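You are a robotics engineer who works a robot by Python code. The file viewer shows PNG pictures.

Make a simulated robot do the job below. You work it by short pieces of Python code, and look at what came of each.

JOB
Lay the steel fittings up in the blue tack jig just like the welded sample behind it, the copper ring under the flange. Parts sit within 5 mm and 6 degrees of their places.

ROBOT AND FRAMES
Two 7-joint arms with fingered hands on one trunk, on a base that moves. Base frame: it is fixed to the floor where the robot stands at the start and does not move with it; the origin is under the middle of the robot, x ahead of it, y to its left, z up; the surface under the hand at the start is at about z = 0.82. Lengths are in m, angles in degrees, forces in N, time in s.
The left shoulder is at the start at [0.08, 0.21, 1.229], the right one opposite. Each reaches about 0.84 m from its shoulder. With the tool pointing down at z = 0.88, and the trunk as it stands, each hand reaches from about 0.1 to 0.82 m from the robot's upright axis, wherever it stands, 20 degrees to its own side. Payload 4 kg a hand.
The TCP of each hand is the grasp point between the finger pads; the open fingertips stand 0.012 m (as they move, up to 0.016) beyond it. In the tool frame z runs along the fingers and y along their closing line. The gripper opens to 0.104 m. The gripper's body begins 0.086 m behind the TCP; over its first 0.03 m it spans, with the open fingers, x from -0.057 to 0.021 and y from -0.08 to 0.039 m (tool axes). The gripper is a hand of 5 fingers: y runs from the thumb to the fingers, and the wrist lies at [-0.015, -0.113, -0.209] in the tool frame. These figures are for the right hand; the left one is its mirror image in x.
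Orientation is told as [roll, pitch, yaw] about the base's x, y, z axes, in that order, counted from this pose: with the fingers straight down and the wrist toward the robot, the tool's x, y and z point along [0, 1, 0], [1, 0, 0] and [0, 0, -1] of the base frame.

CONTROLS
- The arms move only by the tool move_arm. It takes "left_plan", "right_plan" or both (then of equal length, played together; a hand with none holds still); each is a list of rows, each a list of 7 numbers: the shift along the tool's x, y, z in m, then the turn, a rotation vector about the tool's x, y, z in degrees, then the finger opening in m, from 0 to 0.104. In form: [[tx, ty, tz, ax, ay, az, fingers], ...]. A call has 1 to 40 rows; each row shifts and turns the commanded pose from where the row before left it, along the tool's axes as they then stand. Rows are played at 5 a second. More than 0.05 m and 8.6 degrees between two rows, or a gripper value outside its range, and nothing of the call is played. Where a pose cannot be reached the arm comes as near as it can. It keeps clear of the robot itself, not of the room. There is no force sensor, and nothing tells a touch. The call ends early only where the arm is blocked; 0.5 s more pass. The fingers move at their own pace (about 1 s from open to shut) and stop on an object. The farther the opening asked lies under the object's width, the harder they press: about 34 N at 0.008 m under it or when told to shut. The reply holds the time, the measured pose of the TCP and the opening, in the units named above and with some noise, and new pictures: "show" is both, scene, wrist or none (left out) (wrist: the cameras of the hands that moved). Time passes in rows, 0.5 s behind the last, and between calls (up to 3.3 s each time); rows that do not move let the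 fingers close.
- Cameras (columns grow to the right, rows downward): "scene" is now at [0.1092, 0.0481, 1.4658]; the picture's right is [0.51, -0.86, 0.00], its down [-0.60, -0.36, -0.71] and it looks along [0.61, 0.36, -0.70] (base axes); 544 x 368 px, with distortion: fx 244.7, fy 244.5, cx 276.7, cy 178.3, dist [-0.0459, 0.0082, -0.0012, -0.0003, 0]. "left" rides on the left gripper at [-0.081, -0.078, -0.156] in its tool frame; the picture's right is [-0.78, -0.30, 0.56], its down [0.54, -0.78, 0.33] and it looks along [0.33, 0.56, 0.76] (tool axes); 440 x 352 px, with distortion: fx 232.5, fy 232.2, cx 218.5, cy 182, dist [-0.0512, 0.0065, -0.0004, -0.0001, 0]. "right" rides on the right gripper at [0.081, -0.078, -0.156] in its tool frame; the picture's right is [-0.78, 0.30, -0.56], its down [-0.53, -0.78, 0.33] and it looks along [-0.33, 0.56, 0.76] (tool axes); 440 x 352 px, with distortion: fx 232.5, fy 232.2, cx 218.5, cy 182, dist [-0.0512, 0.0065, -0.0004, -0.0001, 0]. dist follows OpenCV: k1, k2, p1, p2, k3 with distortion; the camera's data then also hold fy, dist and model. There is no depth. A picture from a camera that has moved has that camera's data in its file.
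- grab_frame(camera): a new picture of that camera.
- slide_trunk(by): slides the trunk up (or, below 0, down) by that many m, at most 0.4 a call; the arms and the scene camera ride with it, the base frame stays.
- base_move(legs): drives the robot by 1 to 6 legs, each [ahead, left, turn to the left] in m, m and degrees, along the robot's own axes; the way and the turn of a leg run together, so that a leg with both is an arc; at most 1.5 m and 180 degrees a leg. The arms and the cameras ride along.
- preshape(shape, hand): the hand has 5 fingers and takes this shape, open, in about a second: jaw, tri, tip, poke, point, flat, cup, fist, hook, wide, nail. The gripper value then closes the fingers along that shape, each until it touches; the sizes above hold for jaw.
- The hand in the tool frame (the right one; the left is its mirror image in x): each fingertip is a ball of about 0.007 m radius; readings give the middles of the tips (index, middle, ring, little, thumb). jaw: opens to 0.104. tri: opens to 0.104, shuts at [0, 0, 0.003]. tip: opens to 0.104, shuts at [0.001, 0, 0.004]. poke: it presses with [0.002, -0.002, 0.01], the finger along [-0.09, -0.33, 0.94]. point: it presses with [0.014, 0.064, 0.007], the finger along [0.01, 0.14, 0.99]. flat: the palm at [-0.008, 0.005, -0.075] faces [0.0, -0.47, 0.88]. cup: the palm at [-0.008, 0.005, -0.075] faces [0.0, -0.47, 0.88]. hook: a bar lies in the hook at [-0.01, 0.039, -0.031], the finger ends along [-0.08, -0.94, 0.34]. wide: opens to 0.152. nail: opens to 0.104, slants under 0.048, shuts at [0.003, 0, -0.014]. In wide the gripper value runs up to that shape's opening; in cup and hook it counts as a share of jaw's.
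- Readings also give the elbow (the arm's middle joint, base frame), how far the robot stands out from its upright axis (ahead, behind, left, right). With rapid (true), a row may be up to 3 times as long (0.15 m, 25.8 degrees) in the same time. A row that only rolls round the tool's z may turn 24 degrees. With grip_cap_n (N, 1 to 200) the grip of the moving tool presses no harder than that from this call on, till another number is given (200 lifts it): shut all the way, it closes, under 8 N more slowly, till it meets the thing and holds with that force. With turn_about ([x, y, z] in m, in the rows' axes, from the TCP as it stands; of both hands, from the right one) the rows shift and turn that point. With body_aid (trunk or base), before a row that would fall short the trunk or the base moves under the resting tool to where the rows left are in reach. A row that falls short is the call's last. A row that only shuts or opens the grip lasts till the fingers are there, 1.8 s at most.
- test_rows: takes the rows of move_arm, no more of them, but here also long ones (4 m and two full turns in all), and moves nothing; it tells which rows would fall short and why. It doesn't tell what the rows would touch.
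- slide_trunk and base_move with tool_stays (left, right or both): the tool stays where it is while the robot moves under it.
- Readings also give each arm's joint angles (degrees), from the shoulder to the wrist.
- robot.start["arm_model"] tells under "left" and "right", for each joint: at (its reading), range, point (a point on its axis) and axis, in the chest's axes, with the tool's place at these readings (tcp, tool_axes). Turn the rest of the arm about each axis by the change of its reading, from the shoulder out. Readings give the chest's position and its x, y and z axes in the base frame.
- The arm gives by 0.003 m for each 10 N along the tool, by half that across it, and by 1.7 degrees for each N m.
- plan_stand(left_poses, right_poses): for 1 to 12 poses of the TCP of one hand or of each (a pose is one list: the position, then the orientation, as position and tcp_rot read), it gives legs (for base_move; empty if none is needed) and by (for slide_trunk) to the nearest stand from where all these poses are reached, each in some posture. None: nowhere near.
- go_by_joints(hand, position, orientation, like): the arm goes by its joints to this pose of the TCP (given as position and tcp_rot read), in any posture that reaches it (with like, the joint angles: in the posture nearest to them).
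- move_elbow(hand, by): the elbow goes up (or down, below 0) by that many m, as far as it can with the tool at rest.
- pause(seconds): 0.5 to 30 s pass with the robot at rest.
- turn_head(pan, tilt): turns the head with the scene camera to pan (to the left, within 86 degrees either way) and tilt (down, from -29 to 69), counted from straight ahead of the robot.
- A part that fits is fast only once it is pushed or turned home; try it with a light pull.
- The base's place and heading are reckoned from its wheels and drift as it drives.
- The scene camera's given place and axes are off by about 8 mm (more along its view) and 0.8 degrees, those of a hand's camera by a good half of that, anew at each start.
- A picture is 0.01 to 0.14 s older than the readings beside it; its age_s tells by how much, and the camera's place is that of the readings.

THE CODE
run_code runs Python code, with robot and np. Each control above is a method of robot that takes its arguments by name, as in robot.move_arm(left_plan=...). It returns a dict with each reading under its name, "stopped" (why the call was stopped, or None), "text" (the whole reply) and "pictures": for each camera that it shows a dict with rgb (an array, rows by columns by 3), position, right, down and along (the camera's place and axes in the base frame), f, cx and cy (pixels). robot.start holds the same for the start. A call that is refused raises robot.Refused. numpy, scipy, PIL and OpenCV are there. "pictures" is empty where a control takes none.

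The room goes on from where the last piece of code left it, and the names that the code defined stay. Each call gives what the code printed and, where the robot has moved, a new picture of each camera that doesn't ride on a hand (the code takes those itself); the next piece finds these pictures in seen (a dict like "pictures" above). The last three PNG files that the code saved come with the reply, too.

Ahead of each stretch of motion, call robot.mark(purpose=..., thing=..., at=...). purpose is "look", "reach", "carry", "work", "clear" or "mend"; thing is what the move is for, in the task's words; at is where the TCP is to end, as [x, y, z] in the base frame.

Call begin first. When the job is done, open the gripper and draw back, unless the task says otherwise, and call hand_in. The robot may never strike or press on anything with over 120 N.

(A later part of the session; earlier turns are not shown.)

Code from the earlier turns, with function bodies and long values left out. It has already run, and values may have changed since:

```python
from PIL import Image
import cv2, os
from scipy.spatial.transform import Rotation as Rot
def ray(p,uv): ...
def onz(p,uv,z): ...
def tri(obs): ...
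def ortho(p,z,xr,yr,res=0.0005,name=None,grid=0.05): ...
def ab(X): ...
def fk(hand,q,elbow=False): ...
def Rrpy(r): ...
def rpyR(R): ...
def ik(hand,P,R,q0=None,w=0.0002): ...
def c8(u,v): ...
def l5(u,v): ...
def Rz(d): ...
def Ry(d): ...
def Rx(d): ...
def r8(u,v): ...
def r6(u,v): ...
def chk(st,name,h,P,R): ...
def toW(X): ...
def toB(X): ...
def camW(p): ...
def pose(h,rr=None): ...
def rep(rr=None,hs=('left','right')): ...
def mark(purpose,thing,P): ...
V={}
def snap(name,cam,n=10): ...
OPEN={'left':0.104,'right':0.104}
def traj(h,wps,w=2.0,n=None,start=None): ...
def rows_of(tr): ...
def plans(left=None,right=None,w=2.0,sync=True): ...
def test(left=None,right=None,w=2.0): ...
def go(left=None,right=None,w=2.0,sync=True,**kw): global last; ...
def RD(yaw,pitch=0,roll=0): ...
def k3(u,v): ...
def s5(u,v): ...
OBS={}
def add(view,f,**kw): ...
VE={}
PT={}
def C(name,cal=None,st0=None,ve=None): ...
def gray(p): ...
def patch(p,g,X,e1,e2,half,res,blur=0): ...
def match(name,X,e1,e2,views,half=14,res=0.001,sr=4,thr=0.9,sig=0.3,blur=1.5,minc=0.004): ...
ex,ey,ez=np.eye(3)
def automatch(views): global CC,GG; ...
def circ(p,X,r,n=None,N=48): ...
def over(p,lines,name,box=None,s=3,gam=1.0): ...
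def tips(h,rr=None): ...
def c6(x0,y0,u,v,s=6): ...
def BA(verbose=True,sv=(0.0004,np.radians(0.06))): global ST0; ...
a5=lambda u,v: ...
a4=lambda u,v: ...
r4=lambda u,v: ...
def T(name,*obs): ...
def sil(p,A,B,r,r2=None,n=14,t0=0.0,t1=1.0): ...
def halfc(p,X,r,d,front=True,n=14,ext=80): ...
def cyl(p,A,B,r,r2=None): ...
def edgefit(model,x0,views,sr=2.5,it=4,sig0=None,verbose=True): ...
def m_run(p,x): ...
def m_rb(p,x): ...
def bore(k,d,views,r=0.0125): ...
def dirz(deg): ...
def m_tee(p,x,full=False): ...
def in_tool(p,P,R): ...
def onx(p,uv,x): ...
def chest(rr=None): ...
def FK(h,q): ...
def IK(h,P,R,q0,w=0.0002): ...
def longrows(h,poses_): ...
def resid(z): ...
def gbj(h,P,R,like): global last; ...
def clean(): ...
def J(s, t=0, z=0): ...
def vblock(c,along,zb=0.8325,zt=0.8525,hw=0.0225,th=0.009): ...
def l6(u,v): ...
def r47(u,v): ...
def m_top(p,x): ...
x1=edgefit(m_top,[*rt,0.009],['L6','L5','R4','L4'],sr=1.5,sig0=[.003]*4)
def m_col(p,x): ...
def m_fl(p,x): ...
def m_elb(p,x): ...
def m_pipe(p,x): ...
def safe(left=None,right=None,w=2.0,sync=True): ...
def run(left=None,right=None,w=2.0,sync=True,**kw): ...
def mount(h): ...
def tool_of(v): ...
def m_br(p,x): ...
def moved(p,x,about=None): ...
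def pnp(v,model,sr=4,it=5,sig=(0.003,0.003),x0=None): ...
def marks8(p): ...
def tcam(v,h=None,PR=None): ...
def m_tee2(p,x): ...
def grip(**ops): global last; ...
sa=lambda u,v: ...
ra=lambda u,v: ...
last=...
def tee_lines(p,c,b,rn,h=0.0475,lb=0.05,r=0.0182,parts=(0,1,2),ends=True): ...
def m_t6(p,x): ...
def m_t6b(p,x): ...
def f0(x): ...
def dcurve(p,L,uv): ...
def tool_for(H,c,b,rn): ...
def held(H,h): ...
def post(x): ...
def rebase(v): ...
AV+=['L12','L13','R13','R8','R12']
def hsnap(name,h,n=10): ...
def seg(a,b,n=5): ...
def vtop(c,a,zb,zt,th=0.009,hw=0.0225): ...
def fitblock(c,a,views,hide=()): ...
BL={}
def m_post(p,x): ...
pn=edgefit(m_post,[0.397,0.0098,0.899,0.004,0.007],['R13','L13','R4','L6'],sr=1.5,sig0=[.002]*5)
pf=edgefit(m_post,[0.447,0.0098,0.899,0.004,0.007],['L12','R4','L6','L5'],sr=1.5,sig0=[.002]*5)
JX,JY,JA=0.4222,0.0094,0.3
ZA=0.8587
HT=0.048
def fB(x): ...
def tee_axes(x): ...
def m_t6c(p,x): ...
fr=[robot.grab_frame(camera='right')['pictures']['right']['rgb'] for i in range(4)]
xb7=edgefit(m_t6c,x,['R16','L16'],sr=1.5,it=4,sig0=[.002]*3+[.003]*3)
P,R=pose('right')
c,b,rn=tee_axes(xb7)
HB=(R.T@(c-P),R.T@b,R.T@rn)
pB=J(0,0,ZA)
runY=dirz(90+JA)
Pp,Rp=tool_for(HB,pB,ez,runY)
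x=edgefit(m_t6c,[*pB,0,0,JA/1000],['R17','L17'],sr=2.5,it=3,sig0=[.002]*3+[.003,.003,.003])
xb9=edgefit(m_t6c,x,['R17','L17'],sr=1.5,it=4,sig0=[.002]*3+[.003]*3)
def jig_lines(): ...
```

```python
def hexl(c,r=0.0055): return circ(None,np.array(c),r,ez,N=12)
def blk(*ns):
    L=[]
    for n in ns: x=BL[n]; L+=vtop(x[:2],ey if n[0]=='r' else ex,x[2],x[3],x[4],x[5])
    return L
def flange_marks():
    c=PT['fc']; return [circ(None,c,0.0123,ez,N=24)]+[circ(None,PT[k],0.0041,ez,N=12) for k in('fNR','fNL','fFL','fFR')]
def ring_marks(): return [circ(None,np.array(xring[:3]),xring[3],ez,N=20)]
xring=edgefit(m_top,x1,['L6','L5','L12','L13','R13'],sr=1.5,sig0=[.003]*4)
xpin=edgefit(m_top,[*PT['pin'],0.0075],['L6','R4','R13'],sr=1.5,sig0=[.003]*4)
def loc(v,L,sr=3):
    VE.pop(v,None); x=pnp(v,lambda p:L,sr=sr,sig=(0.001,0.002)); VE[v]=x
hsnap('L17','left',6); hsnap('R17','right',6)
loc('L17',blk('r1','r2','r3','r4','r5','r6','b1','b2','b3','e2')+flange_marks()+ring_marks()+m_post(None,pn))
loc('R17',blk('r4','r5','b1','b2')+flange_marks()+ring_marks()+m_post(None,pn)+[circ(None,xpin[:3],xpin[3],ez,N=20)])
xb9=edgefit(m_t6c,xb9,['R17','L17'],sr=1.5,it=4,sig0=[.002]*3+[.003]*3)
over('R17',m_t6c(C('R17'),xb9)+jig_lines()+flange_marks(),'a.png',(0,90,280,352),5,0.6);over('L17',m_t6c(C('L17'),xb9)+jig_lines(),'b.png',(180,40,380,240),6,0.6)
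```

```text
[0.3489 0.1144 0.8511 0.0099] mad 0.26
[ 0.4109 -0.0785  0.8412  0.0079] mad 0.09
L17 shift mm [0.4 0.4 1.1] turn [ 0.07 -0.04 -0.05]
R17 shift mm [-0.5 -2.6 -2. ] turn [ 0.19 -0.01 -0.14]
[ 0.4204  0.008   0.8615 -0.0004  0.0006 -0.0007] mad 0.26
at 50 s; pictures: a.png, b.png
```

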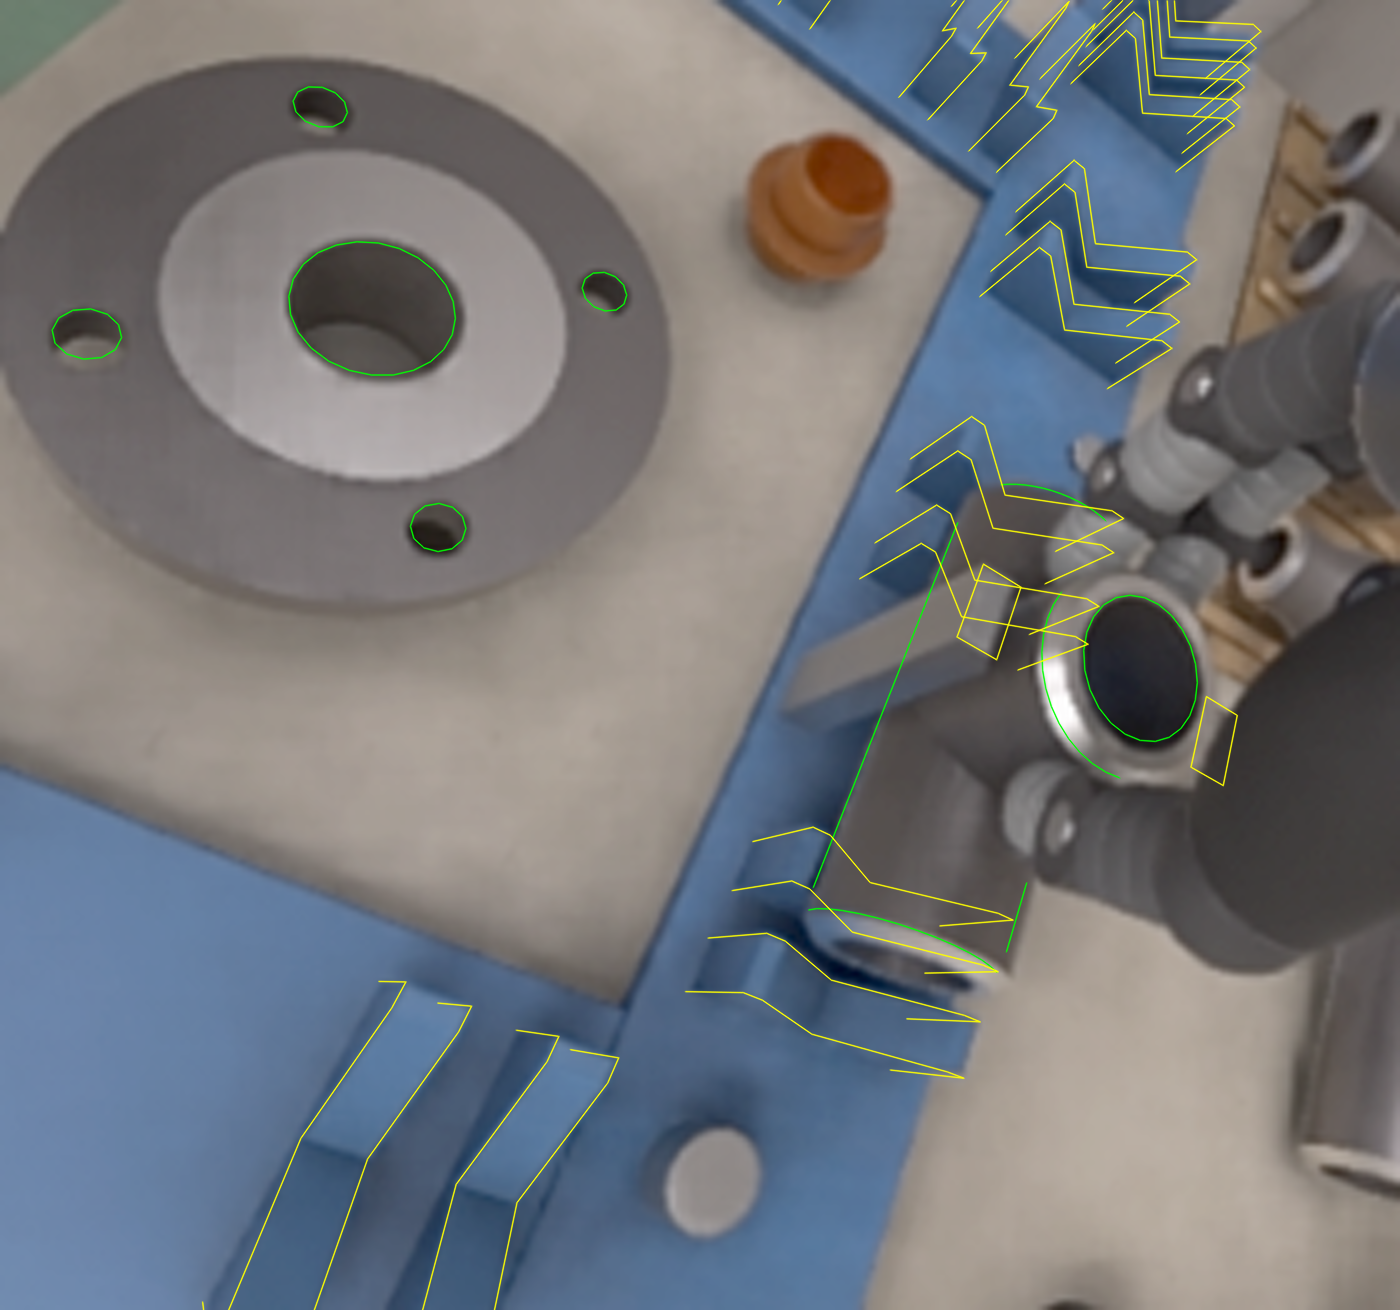

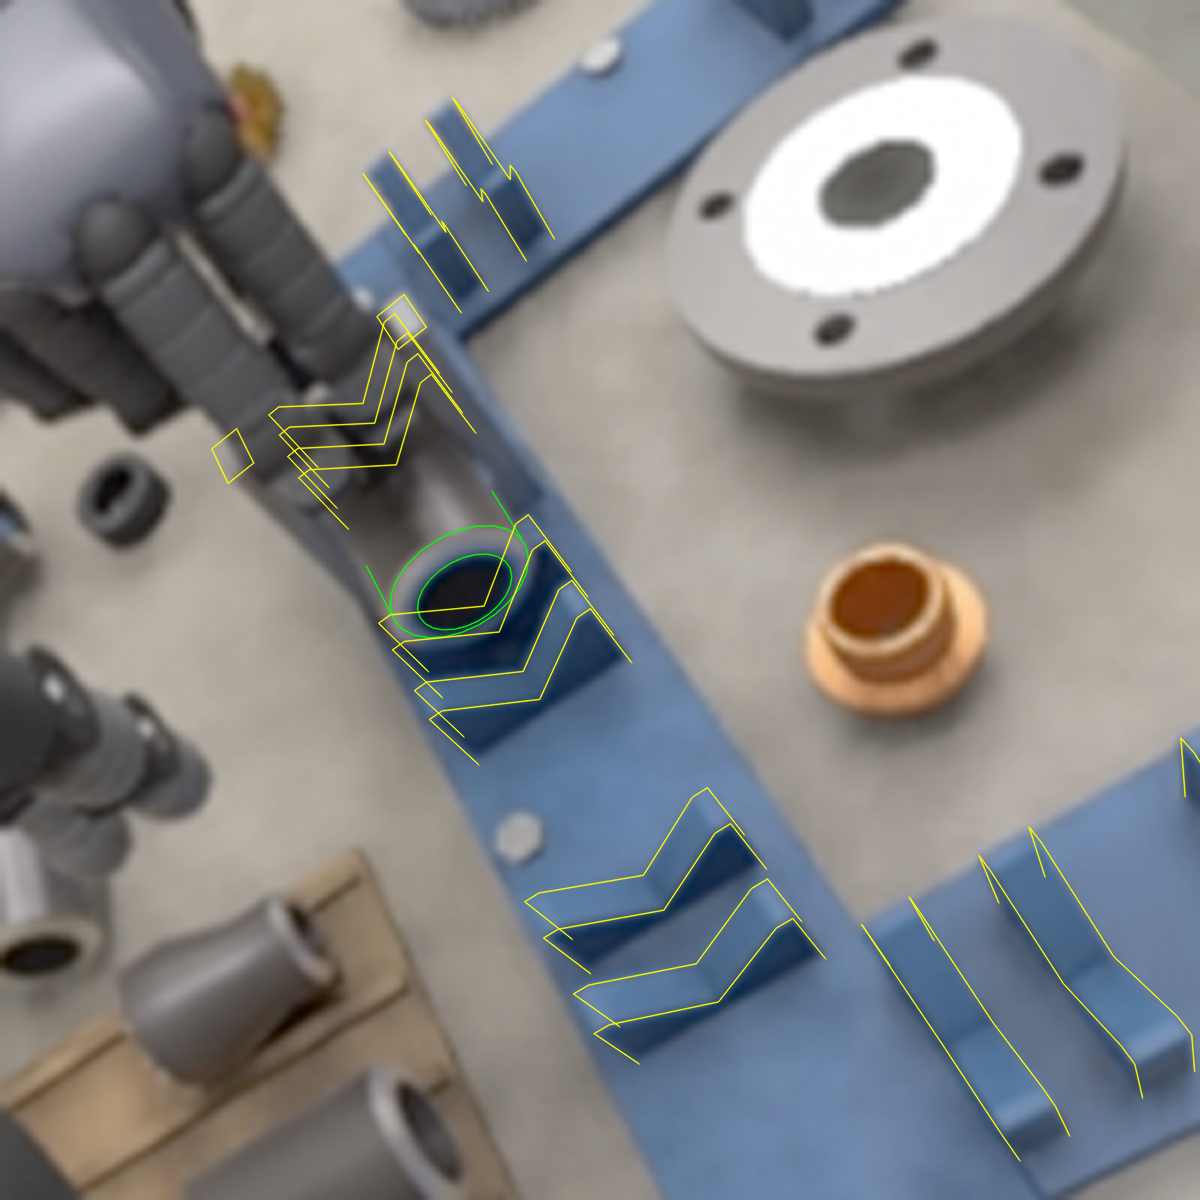

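```python
def nudge(h,dP,rot=(0,0,0),about=None,o=None,step=0.003,w=1.0,**kw):
    P,R=pose(h); Q=Rot.from_rotvec(np.radians(rot)).as_matrix(); c=P if about is None else np.array(about)
    w_=[(c+Q@(P-c)+dP,Q@R,o,step)]
    return go(w_ if h=='left' else None,w_ if h=='right' else None,w=w,**kw)
c,b,rn=tee_axes(xb9); d=pB-c+[0,0,-0.0005]; print(d)
nudge('right',d,rot=(0.4,-0.6,1.0),about=c+pose('right')[0]*0)
hsnap('L18','left',6); hsnap('R18','right',6)
LM=blk('r1','r2','r3','r4','r5','r6','b1','b2','b3','e2')+flange_marks()+ring_marks()+m_post(None,pn)
RM=blk('r4','r5','b1','b2','e1','e2')+flange_marks()+ring_marks()+m_post(None,pn)+[circ(None,xpin[:3],xpin[3],ez,N=20)]
loc('L18',LM); loc('R18',RM)
x=edgefit(m_t6c,[*pB,0,0,JA/1000],['R18','L18'],sr=2.5,it=3,sig0=[.002]*3+[.003,.003,.003])
xb9=edgefit(m_t6c,x,['R18','L18'],sr=1.5,it=4,sig0=[.002]*3+[.003]*3)
Image.fromarray(np.hstack([over('R18',m_t6c(C('R18'),xb9)+jig_lines()[:2],None,(130,160,270,310),5,0.6),over('L18',m_t6c(C('L18'),xb9)+jig_lines()[:2],None,(180,40,320,190),5,0.6)])).save('a.png')
```

```text
[ 0.0018  0.0014 -0.0033]
t 52.9 stopped None chest [ 0.0036 -0.0002  1.2286] [0.2247, 0.3682, 23.3]
right [0.4204 0.0095 0.904 ] [-3.3 -2.3 89.4] open 0.0251 tri q [-62.6, 86.7, 112.4, 95.9, -50.8, -90.5, -132.0] elbow [0.2054 0.06   1.2171]
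L18 shift mm [ 0.3 -0.1 -0.6] turn [0.02 0.08 0.04]
R18 shift mm [-0.4 -1.2 -1.6] turn [ 0.09 -0.    0.03]
[ 0.4207  0.0084  0.8608  0.0006  0.0003 -0.0002] mad 0.39
[ 0.4205  0.0083  0.861   0.0004  0.0003 -0.0003] mad 0.24
at 53 s; pictures: scene, a.png
```

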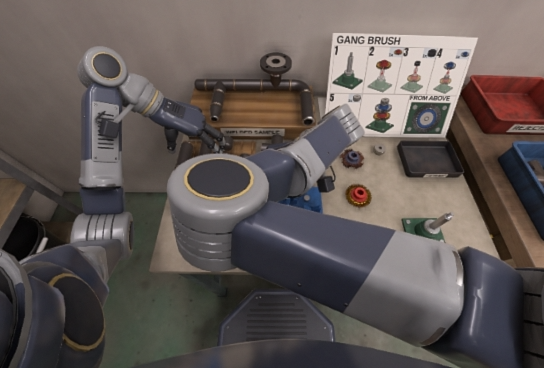

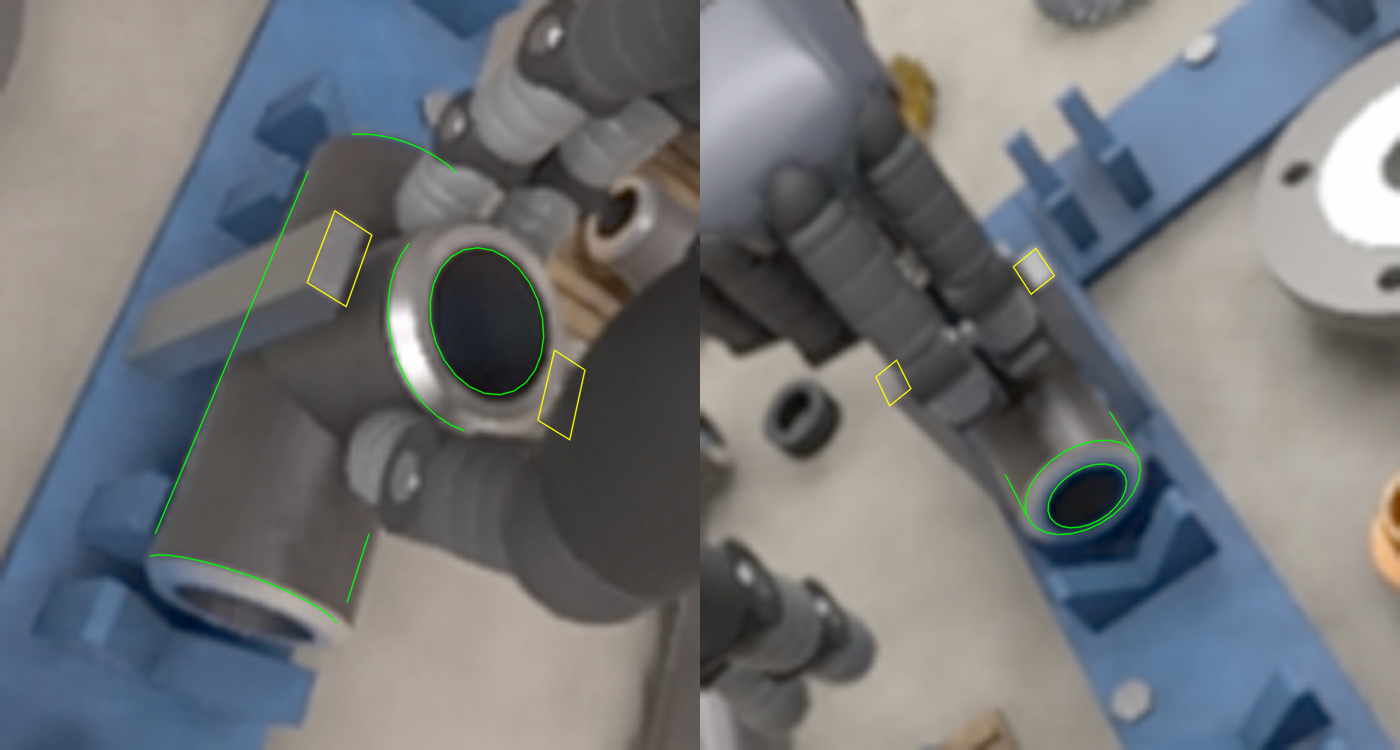

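```python
P,R=pose('right')
mark('clear','steel fitting: tee for the flange',P+[0,0,0.06])
rows=rows_of(((P,R),[(P+[0,0,0.002],R,0.026),(P+[0,0,0.004],R,0.034),(P+[0,0,0.005],R,0.044),(P+[0,0,0.006],R,0.054),(P+[0,0,0.012],R,0.056),(P+[0,0,0.026],R,0.056),(P+[0,0,0.046],R,0.056),(P+[0,0,0.062],R,0.056),(P+[0,0,0.07],R,0.056)]))
last=robot.move_arm(right_plan=rows); OPEN['right']=0.056; rep()
hsnap('L19','left',8); hsnap('R19','right',8)
loc('L19',LM); loc('R19',RM)
def m_up(p,x):
    c,b,rn=tee_axes(x); d=rn*np.sign(rn@(p['position']-c)); r=x[6]
    L=[circ(p,c+x[7]*b,0.0123,b,N=24),circ(p,c+HT*d,0.0123,d,N=24)]+sil(p,c+0.025*d,c+0.043*d,r,n=6)+sil(p,c+0.025*b,c+0.044*b,r,n=6)
    return L
xu=edgefit(m_up,[0.4215,0.009,0.860,0,0,0.0003,0.018,0.05],['R19','L19'],sr=2,it=5,sig0=[.002]*3+[.003]*3+[.001,.002])
Image.fromarray(np.hstack([over('R19',m_up(C('R19'),xu)+jig_lines()[:2],None,(120,190,230,310),6,0.6),over('L19',m_up(C('L19'),xu)+jig_lines()[:2],None,(200,55,310,175),6,0.6)])).save('a.png')
```

```text
t 55.3 stopped None chest [0.0045 0.0002 1.2255] [0.2247, 0.3682, 23.4]
left [0.4681 0.201  0.9748] [  0.4  -0.2 -90.1] open 0.096 tri q [33.5, 45.1, -28.3, 85.2, 65.9, -115.6, -67.4] elbow [0.2432 0.3247 1.0021]
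right [0.4211 0.0095 0.9693] [-3.2 -2.2 89.5] open 0.0563 tri q [-64.4, 95.1, 105.1, 99.6, -58.9, -95.2, -127.9] elbow [0.1924 0.0674 1.2568]
L19 shift mm [ 1.3  0.5 -0.1] turn [0.   0.06 0.04]
R19 shift mm [-0.5  0.2 -0.6] turn [ 0.13 -0.1  -0.1 ]
[0.4217 0.0101 0.8609 0.0024 0.0003 0.0005 0.019  0.0496] mad 0.28
at 56 s; pictures: scene, a.png
```

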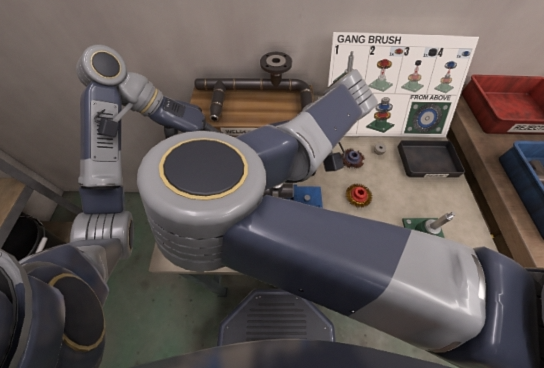

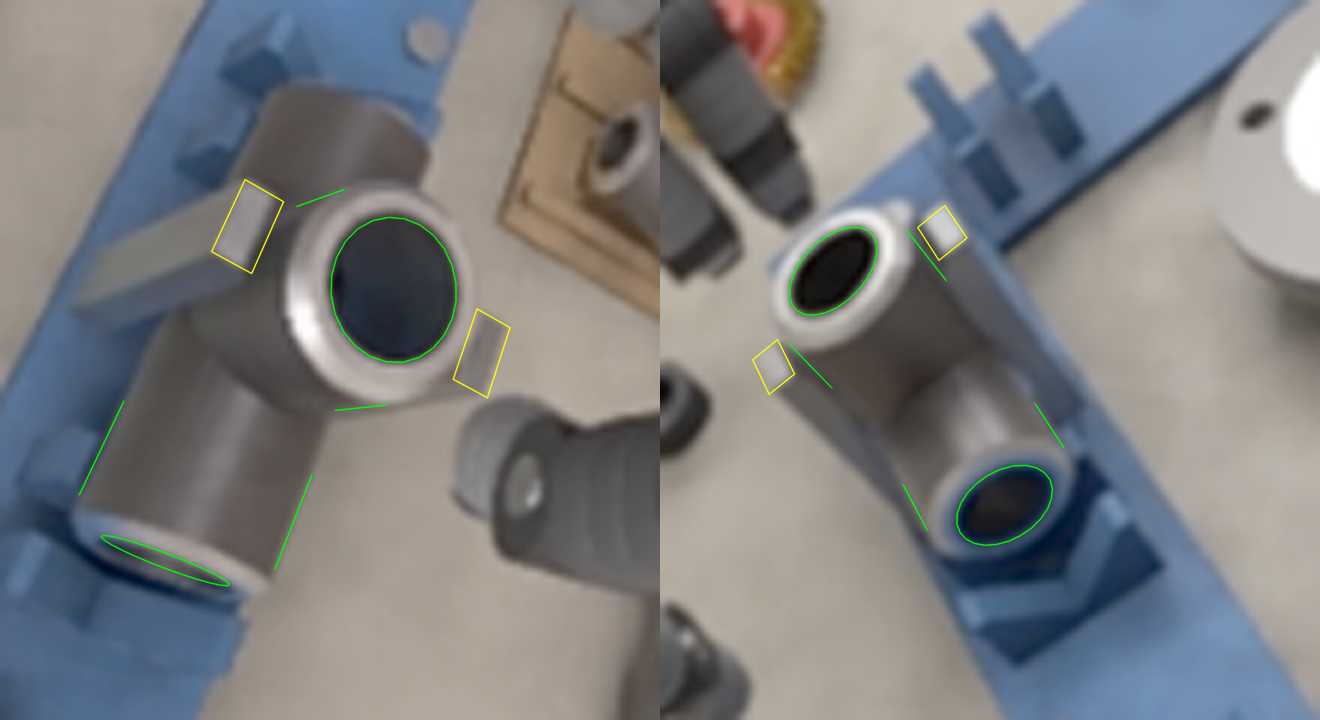

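```python
def m_up2(p,x): return m_up(p,[x[0],x[1],x[2],0,x[3],JA/1000,0.0184,x[4]])
xu=edgefit(m_up2,[0.4217,0.009,0.860,0,0.05],['R19','L19'],sr=2,it=5,sig0=[.002]*3+[.003,.002])
OE=np.array([0.5471,-0.0696,0.838]); aE=1.5
gE=OE+0.05*dirz(aE-45)+[0,0,0.0045]; RE=RD(aE-45)
OJ=np.array([0.3725,-0.0399,0.860]); pE=OJ+0.05*dirz(JA-45)+[0,0,0.0045]; REp=RD(JA-45)
print(robot.test_rows(right_plan=longrows('right',[(gE+[-0.06,0.04,0.13],RD(20)),(gE+[0,0,0.05],RE),(gE,RE),(gE+[0,0,0.06],RE),(pE+[0,0,0.06],REp),(pE,REp)]))['text'])
rw=[(gE+[-0.07,0.03,0.125],RD(15),0.054,0.04),(gE+[0,0,0.045],RE,0.054,0.03)]
mark('reach','steel fitting: elbow',gE)
run(None,rw)
hsnap('R20','right',8)
def m_elb2(p,x):
    z=x[3]; c=np.array([x[0],x[1],z]); a=x[2]*1000; Rr=0.05; L=[]; r=0.0184
    th=np.linspace(a-80,a-10,14); cen=np.array([c+Rr*dirz(t) for t in th]); tan=np.array([dirz(t+90) for t in th])
    v=p['position']-cen; v-=tan*(v*tan).sum(1,keepdims=True); D=np.linalg.norm(v,axis=1,keepdims=True); v/=D; w=np.cross(tan,v); cc=r/D
    s=[cen+r*(cc*v+sg*np.sqrt(1-cc*cc)*w) for sg in(1,-1)]; s.sort(key=lambda l:-np.linalg.norm(l[:,:2]-c[:2],axis=1).mean()); L.append(s[0])
    for t,d in((a,dirz(a+90)),(a-90,dirz(a-180))):
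        X=c+Rr*dirz(t)
        L.append(circ(p,X,0.0122,d,N=19) if d@(p['position']-X)/np.linalg.norm(p['position']-X)>0.2 else halfc(p,X-0.0033*d,r,d,ext=55,n=20))
    return L
xe2=edgefit(m_elb2,[OE[0],OE[1],aE/1000,0.838],['R20'],sr=2.5,sig0=[.002,.002,.002,.0003])
over('R20',m_elb2(C('R20'),xe2),'a.png',s=3,gam=0.7)
```

```text
[0.4213 0.0089 0.862  0.0007 0.0486] mad 0.34
every row is in reach
right fingertips at the last pose, as now bent (base frame): [[0.664, 0.457, 0.86], [0.658, 0.443, 0.86], [0.613, 0.442, 0.919], [0.608, 0.431, 0.926], [0.595, 0.476, 0.862]]
t 61.8 stopped None chest [ 0.0044 -0.0004  1.2304] [0.2247, 0.3682, 23.4]
right [ 0.5842 -0.1036  0.8869] [  0.   -0.2 -43.6] open 0.0563 tri q [-60.3, 77.6, 101.4, 72.1, -106.4, -44.7, 42.7] elbow [0.2103 0.0541 1.1672]
right err [ 0.8  0.4 -0.6]
[ 0.5467 -0.0743  0.0045  0.8381] mad 0.46
at 62 s; pictures: scene, a.png
```

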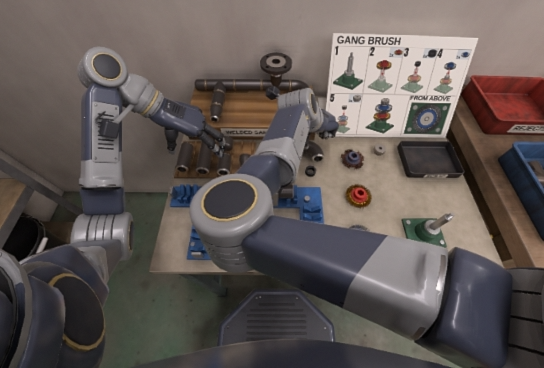

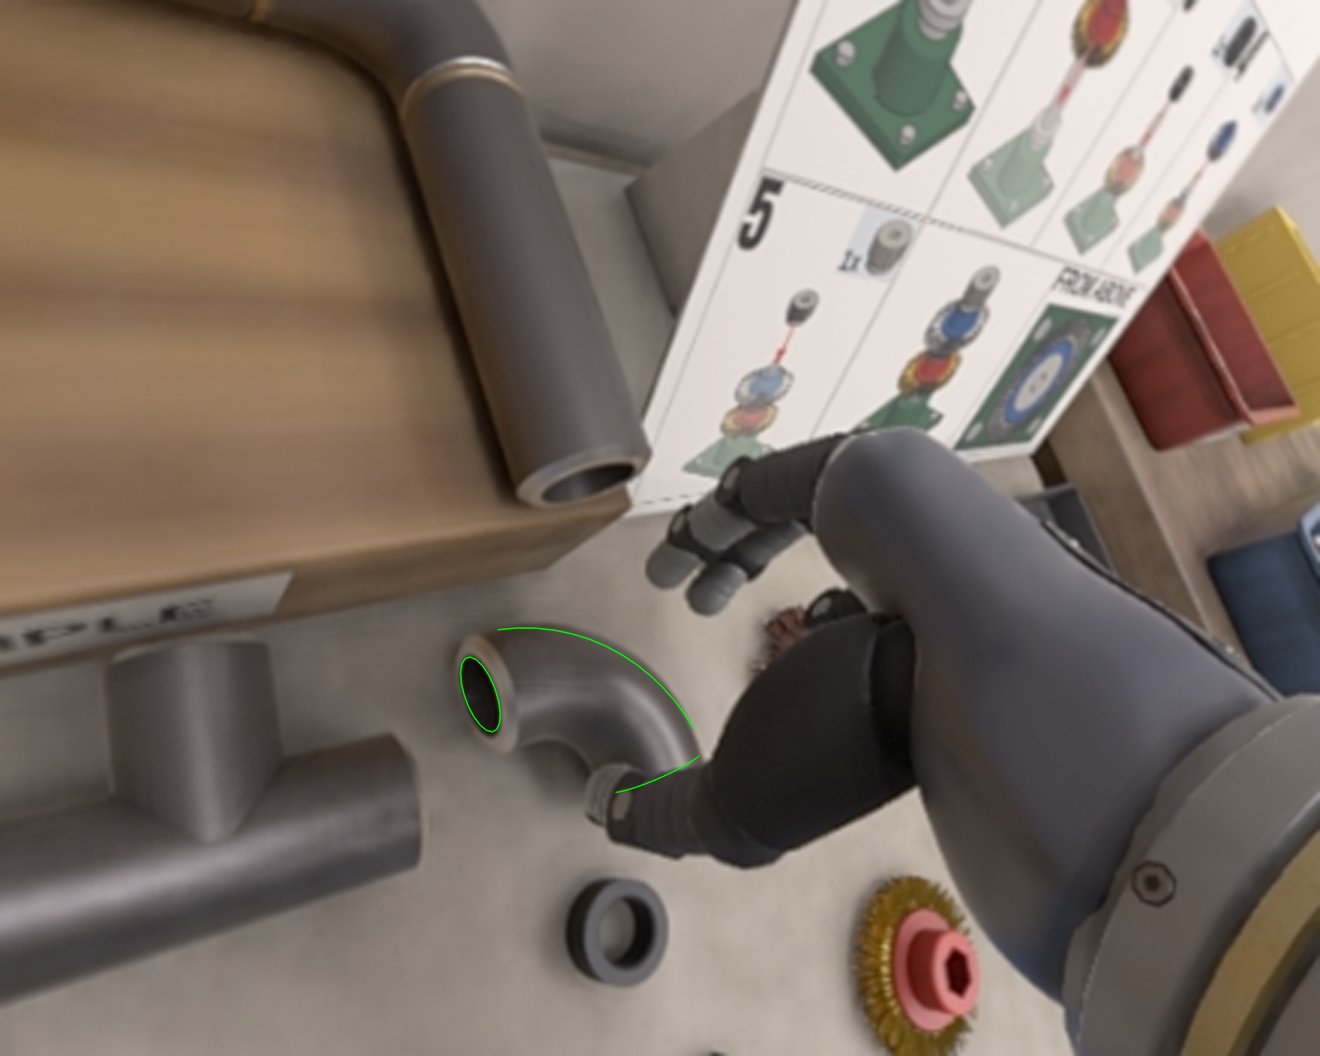

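```python
ZA=0.860
gE=OE+0.05*dirz(aE-45)+[0,-0.0005,0.0035]
run(None,[(gE,RE,0.054,0.014)],w=1.5)
grip(right=0.018)
hsnap('R21','right',6)
P,R=pose('right'); pE=OJ+0.05*dirz(JA-45)+[0,0,0.0035]
mark('carry','steel fitting: elbow',pE)
run(None,[(P+[0,0,0.06],None,None,0.018),(pE+[0.01,-0.006,0.05],REp,None,0.04),(pE+[0,-0.003,0.024],REp,None,0.014)])
print(last['right_fingertips'])
hsnap('R22','right',8); hsnap('L22','left',8)
over('R22',jig_lines(),'a.png',s=3,gam=0.7); over('R21',[],'b.png',(130,130,300,300),5,0.7); over('L22',[],'c.png',(180,20,320,190),5,0.7)
```

```text
t 65.2 stopped None chest [0.0058 0.     1.227 ] [0.2247, 0.3682, 23.4]
right [ 0.5831 -0.1025  0.8404] [  0.4   0.1 -43.7] open 0.0563 tri q [-59.0, 73.1, 103.7, 68.2, -105.6, -41.6, 46.3] elbow [0.2158 0.0423 1.1466]
right err [-0.2  2.  -1.1]
t 66.5 stopped None chest [0.006 0.    1.227] [0.2247, 0.3682, 23.4]
right [ 0.5834 -0.1024  0.8401] [  0.2   0.  -43.5] open 0.0261 tri q [-59.0, 73.0, 103.7, 68.2, -105.6, -41.5, 46.3] elbow [0.2158 0.0423 1.1466]
[[ 0.0081  0.0223  0.0038]
 [-0.01    0.0224  0.0039]
 [ 0.0007 -0.0228  0.0027]]
t 70.8 stopped None chest [ 0.005  -0.0006  1.2286] [0.2247, 0.3682, 23.4]
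right [ 0.4083 -0.0799  0.8906] [  0.    0.3 -44.5] open 0.0247 tri q [-86.7, 23.3, 56.9, 105.4, -55.4, -98.4, 55.8] elbow [ 0.0681 -0.0997  0.9448]
right err [ 0.3 -1.9  3.1]
[[0.0091, 0.021, 0.0043], [-0.01, 0.0224, 0.0039], [-0.0245, -0.0041, -0.0649], [-0.0375, -0.0061, -0.0706], [-0.0015, -0.0224, 0.0029]]
at 71 s; pictures: scene, a.png, b.png, c.png
```

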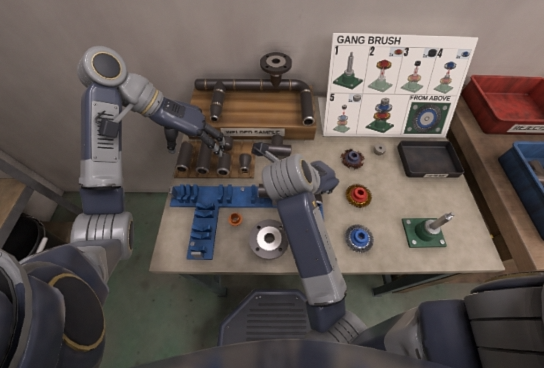

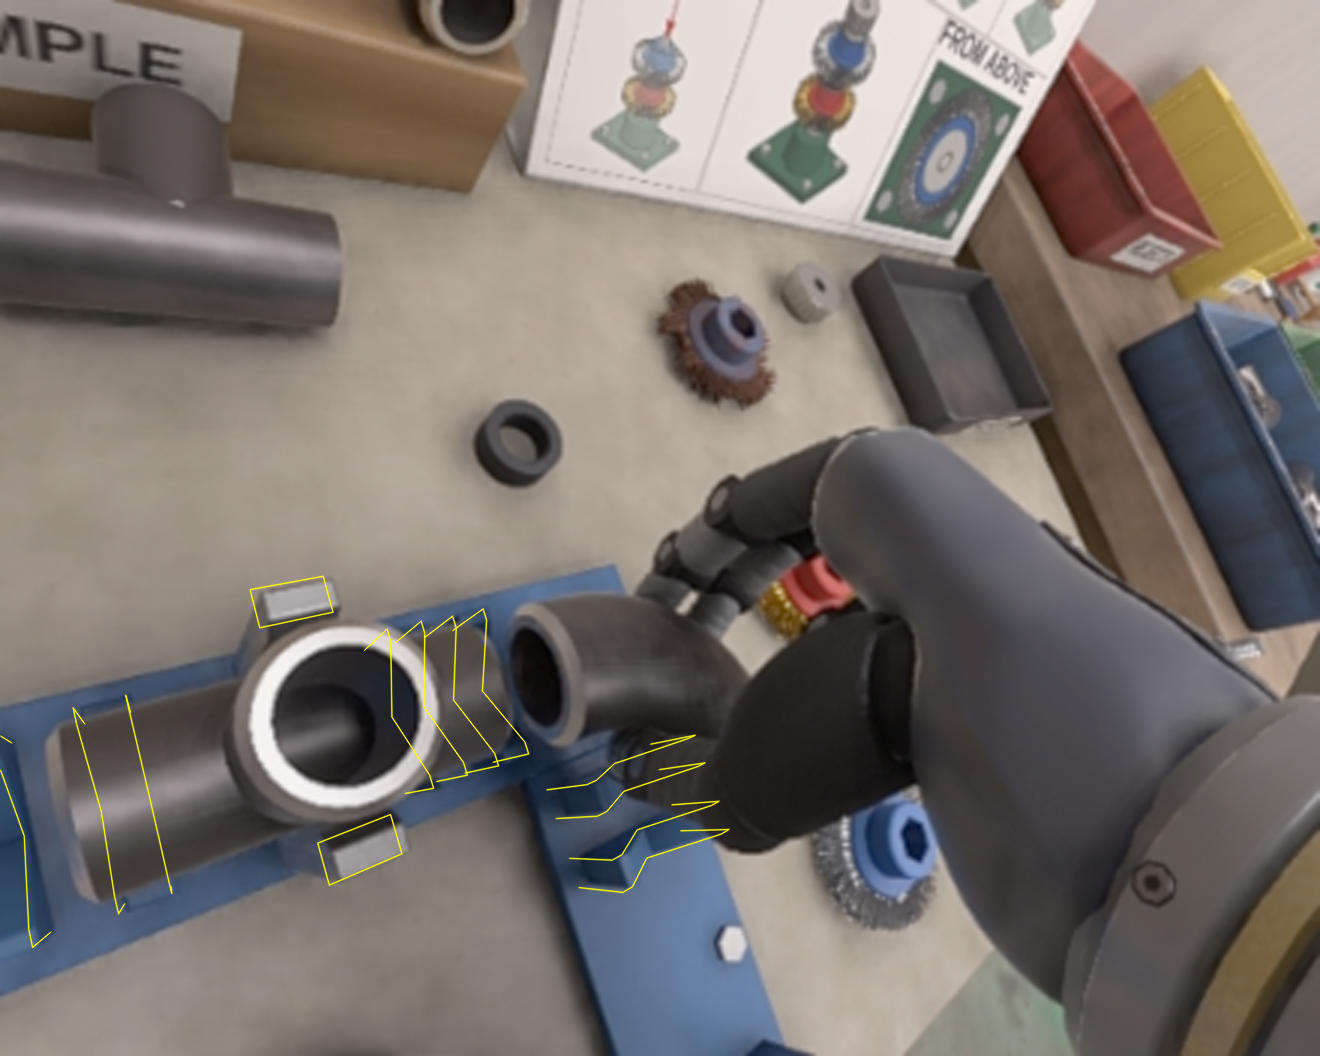

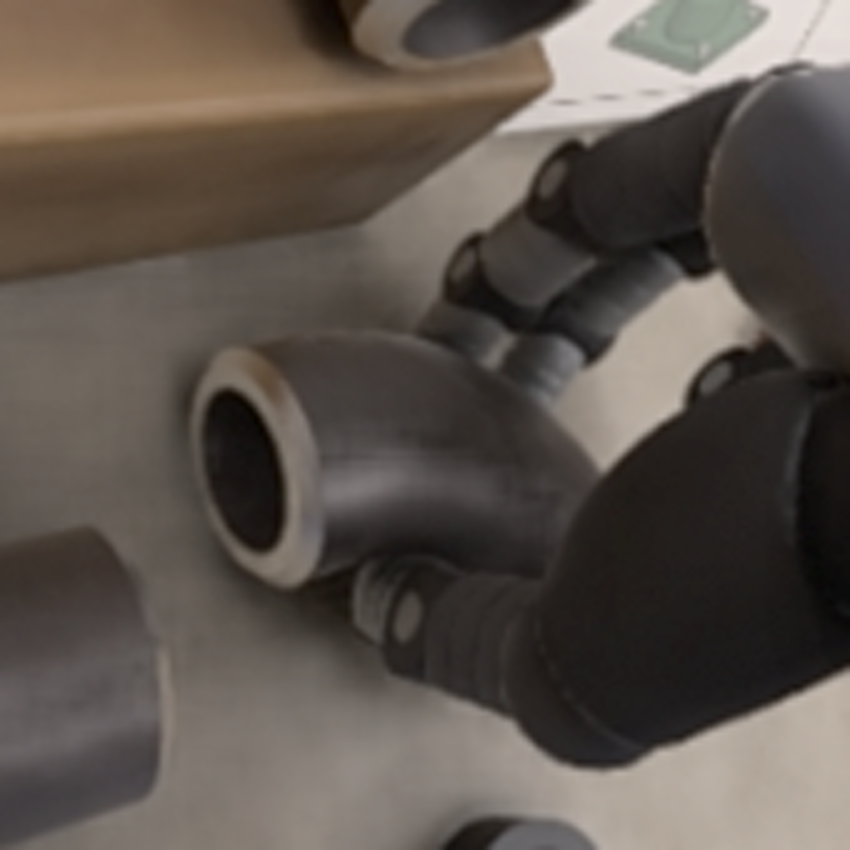

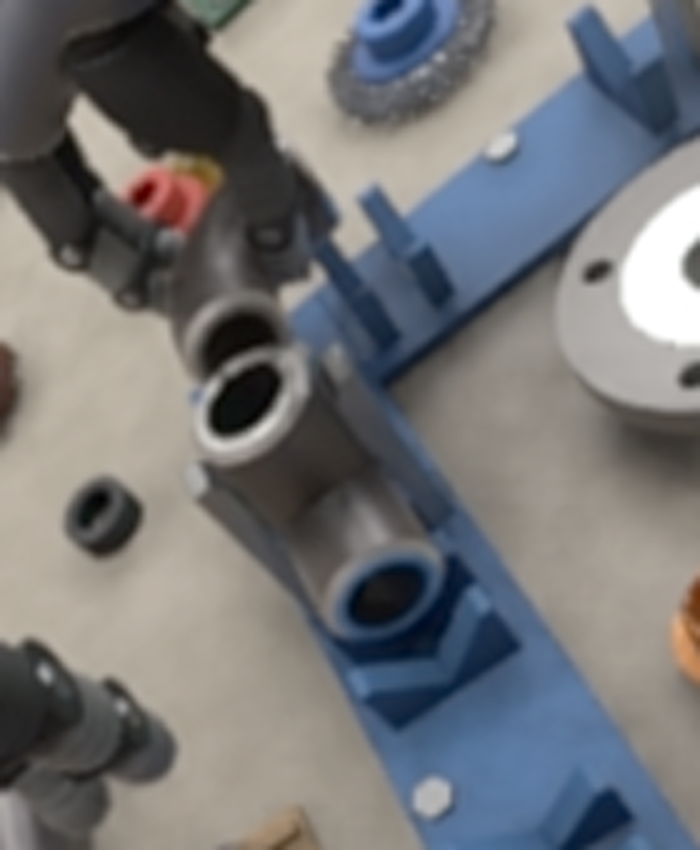

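```python
def plate_edges(spec):
    L=[]
    for a,b,z in spec: L.append(seg(np.array([*a,z]),np.array([*b,z]),8))
    return L
hsnap('R22','right',8); hsnap('L22','left',8)
def hexm(k): return [circ(None,PT[k],0.0056,ez,N=12)]
RM2=m_post(None,pn)+m_post(None,pf)+hexm('hexR')
add('R22',k3,hexR=(731,943),RRf=(614,565),pBL=(529,176)); AV+=['R22']; automatch(AV); BA(False,sv=(0.0012,np.radians(0.12))); clean()
print(VE['R22'][:3]*1e3,np.degrees(VE['R22'][3:]),sum(1 for k in OBS if k[0]=='R22'))
loc('L22',LM)
def m_up3(p,x):
    c=np.array(x[:3]); b=Ry(x[3]*1000)@ez; d=runY
    if p['cam']=='right': return [circ(p,c+x[4]*b,0.0123,b,N=30),halfc(p,c+(x[5]-0.0033)*d,0.0184,d,ext=60),halfc(p,c-(x[5]-0.0033)*d,0.0184,d,ext=40)]+sil(p,c+0.028*d,c+0.043*d,0.0184,n=6)
    return [circ(p,c+x[4]*b,0.0123,b,N=30),circ(p,c+x[5]*d,0.0123,d,N=24)]
xu=edgefit(m_up3,[0.4215,0.009,0.860,0,0.05,0.048],['R22','L22'],sr=2.5,it=5,sig0=[.002]*3+[.003,.002,.001])
def elb_frame(x):
    Q=Rot.from_rotvec(np.radians(np.array(x[3:6])*1000)).as_matrix(); return np.array(x[:3]),Q
def elb_lines(p,mid,Q,front=False,inner=False):
    O=mid-Q@(0.05*dirz(-45)); r=0.0184; L=[]
    th=np.linspace(-55,-6,14); cen=np.array([O+Q@(0.05*dirz(t)) for t in th]); tan=np.array([Q@dirz(t+90) for t in th])
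    v=p['position']-cen; v-=tan*(v*tan).sum(1,keepdims=True); D=np.linalg.norm(v,axis=1,keepdims=True); v/=D; w=np.cross(tan,v); cc=r/D
    s=[cen+r*(cc*v+sg*np.sqrt(1-cc*cc)*w) for sg in(1,-1)]; s.sort(key=lambda l:-np.linalg.norm(l[:,:2]-O[:2],axis=1).mean()); L.append(s[0])
    if inner: L.append(s[1][-8:])
    X=O+Q@(0.05*ex); d=Q@ey; L+=[circ(p,X,0.0122,d,N=24),halfc(p,X-0.0033*d,r,d,ext=70,n=16)]
    if front: X=O-Q@(0.05*ey); d=-Q@ex; L+=[circ(p,X,0.0122,d,N=24)]
    return L
def m_e6(p,x):
    L=elb_lines(p,*elb_frame(x),inner=True)
    return L if p['cam']=='right' else [L[2][:]]
P,R=pose('right')
x=edgefit(m_e6,[*(P-[0,0,0.004]),0,0,0.0003],['R22'],sr=3,it=4,sig0=[.002]*3+[.003]*3)
xe6=edgefit(m_e6,x,['R22'],sr=1.5,it=4,sig0=[.002]*3+[.003]*3)
over('R22',m_up3(C('R22'),xu)+m_e6(C('R22'),xe6)+jig_lines()[:2],'a.png',(0,170,270,320),5,0.7)
over('L22',m_up3(C('L22'),xu)+elb_lines(C('L22'),*elb_frame(xe6),front=True)+jig_lines()[:2],'b.png',(180,20,320,190),6,0.7)
```

```text
76 47
scene [-6.6  4.3 -0.7] [-0.52  0.19 -0.39] sd [1.2 1.5 1.4] [0.12 0.1  0.09]
left [ 1.6 -1.   3.1] [ 0.34  0.38 -0.09] sd [0.6 0.6 1. ] [0.09 0.09 0.09]
right [-2.7 -1.8 -8.4] [-0.19 -0.   -0.04] sd [0.7 0.6 0.9] [0.09 0.1  0.09]
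tips [-0.4  0.   1.1  1.1  0.5 -0.3  0.3 -0.2]
[-0.2759  0.8756 -0.3425] [ 0.0492  0.0012 -0.022 ] 9
L22 shift mm [ 1.1  0.6 -0.5] turn [-0.1   0.06  0.06]
[0.4213 0.0085 0.862  0.0008 0.0493 0.0484] mad 0.17
[ 0.4073 -0.0789  0.8872 -0.0027  0.0004  0.0019] mad 0.35
[ 0.4074 -0.0791  0.8867 -0.0024  0.001   0.0019] mad 0.22
at 73 s; pictures: a.png, b.png
```

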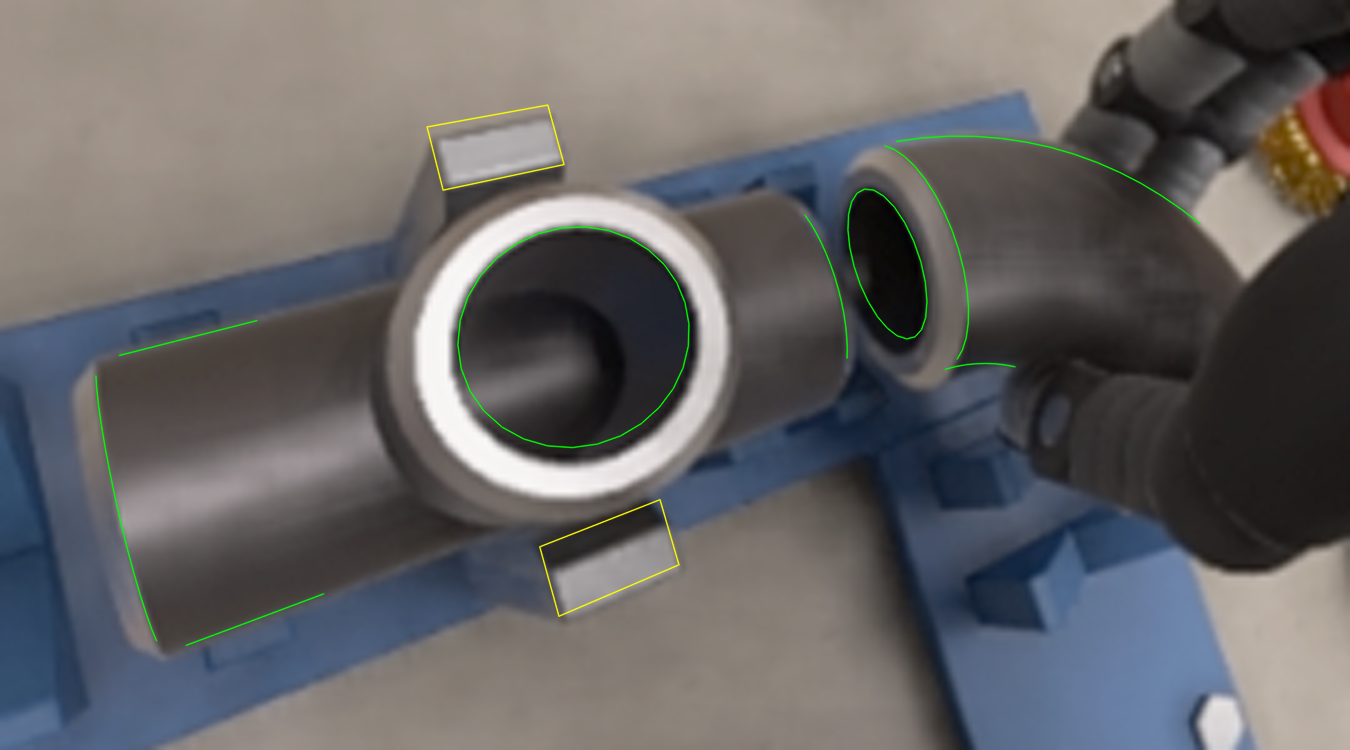

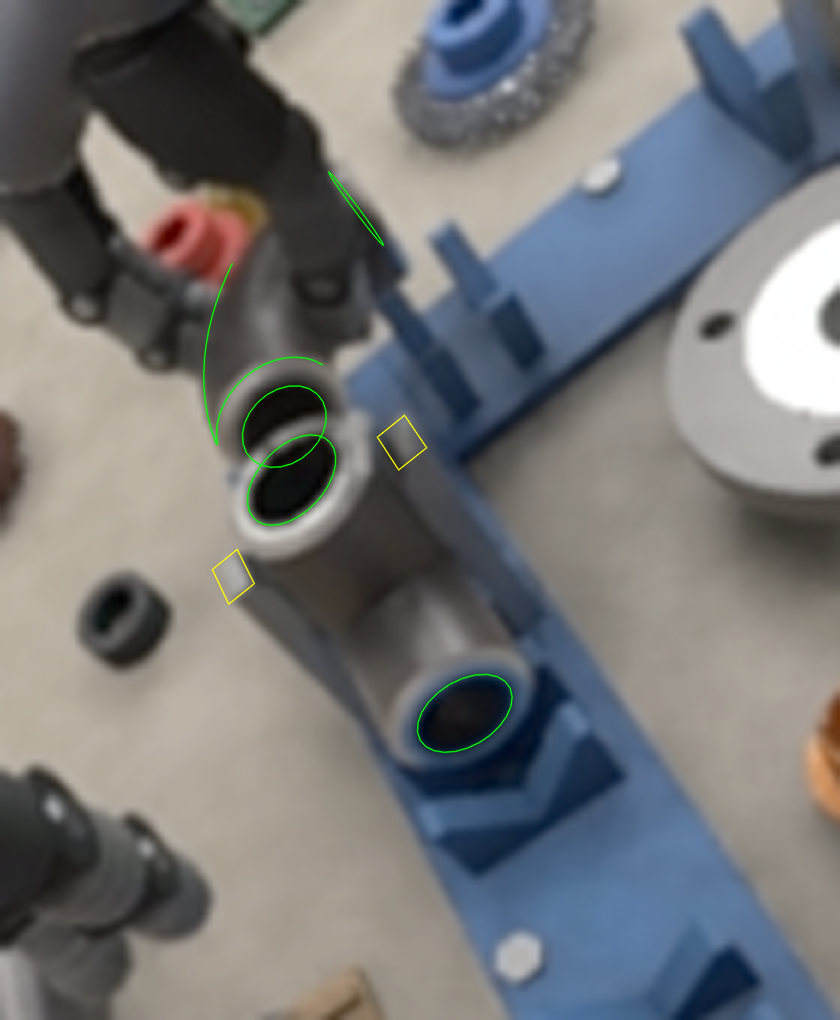

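```python
def m_rr(p,x):
    c=np.array(x[:3]); L=[circ(p,c,x[3],ez,N=30)]
    if p['cam']=='right': L+=[circ(p,c,x[4],ez,N=30)]
    return L
xtop=edgefit(m_rr,[0.422,0.0085,0.911,0.0128,0.0158],['R22','L22','R19','L19'],sr=2,it=5,sig0=[.002]*5)
xe6=edgefit(m_e6,[*xe6[:3],-0.001,0,0.0008],['R22'],sr=2,it=4,sig0=[.002]*3+[.0004]*3)
mid,Q=elb_frame(xe6); tgt=np.array([0.3725,-0.0399,0.860])+0.05*dirz(JA-45)+[0,-0.0006,0]
d=tgt-mid; print(d,mid-Q@(0.05*dirz(-45))+Q@(0.05*ex))
P,R=pose('right'); Rn=Rz(JA)@Q.T@R; Pn=tgt+Rz(JA)@Q.T@(P-mid)
mark('carry','steel fitting: elbow',Pn)
run(None,[(Pn+[0,-0.0005,0.017],Rn,None,0.008),(Pn+[0,0,0.0005],Rn,None,0.006)],w=1.5)
hsnap('R23','right',6)
loc('R23',RM2+blk('e2'))
xe7=edgefit(m_e6,[*tgt,0,0,0.0003],['R23'],sr=2.5,it=4,sig0=[.002]*3+[.0005]*3)
over('R23',m_up3(C('R23'),xu)+m_e6(C('R23'),xe7)+jig_lines()[:2],'a.png',(0,150,270,320),5,0.7)
```

```text
[0.4211 0.0084 0.9115 0.0131 0.0166] mad 0.33
[ 0.4073 -0.0787  0.8872 -0.0023  0.      0.002 ] mad 0.35
[ 0.0007  0.003  -0.0272] [ 0.4207 -0.0429  0.8857]
t 74.7 stopped None chest [ 0.0049 -0.001   1.2287] [0.2247, 0.3682, 23.4]
right [ 0.4096 -0.0781  0.8657] [  1.6   2.  -46.4] open 0.0248 tri q [-87.8, 20.7, 59.0, 103.2, -51.3, -96.4, 61.3] elbow [ 0.0709 -0.115   0.9451]
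right err [ 0.6 -1.   1.9]
R23 shift mm [-0.9  0.4 -0.5] turn [ 0.11 -0.25 -0.02]
[ 0.4072 -0.0759  0.8661 -0.0034 -0.      0.0006] mad 0.30
at 75 s; pictures: scene, a.png
```

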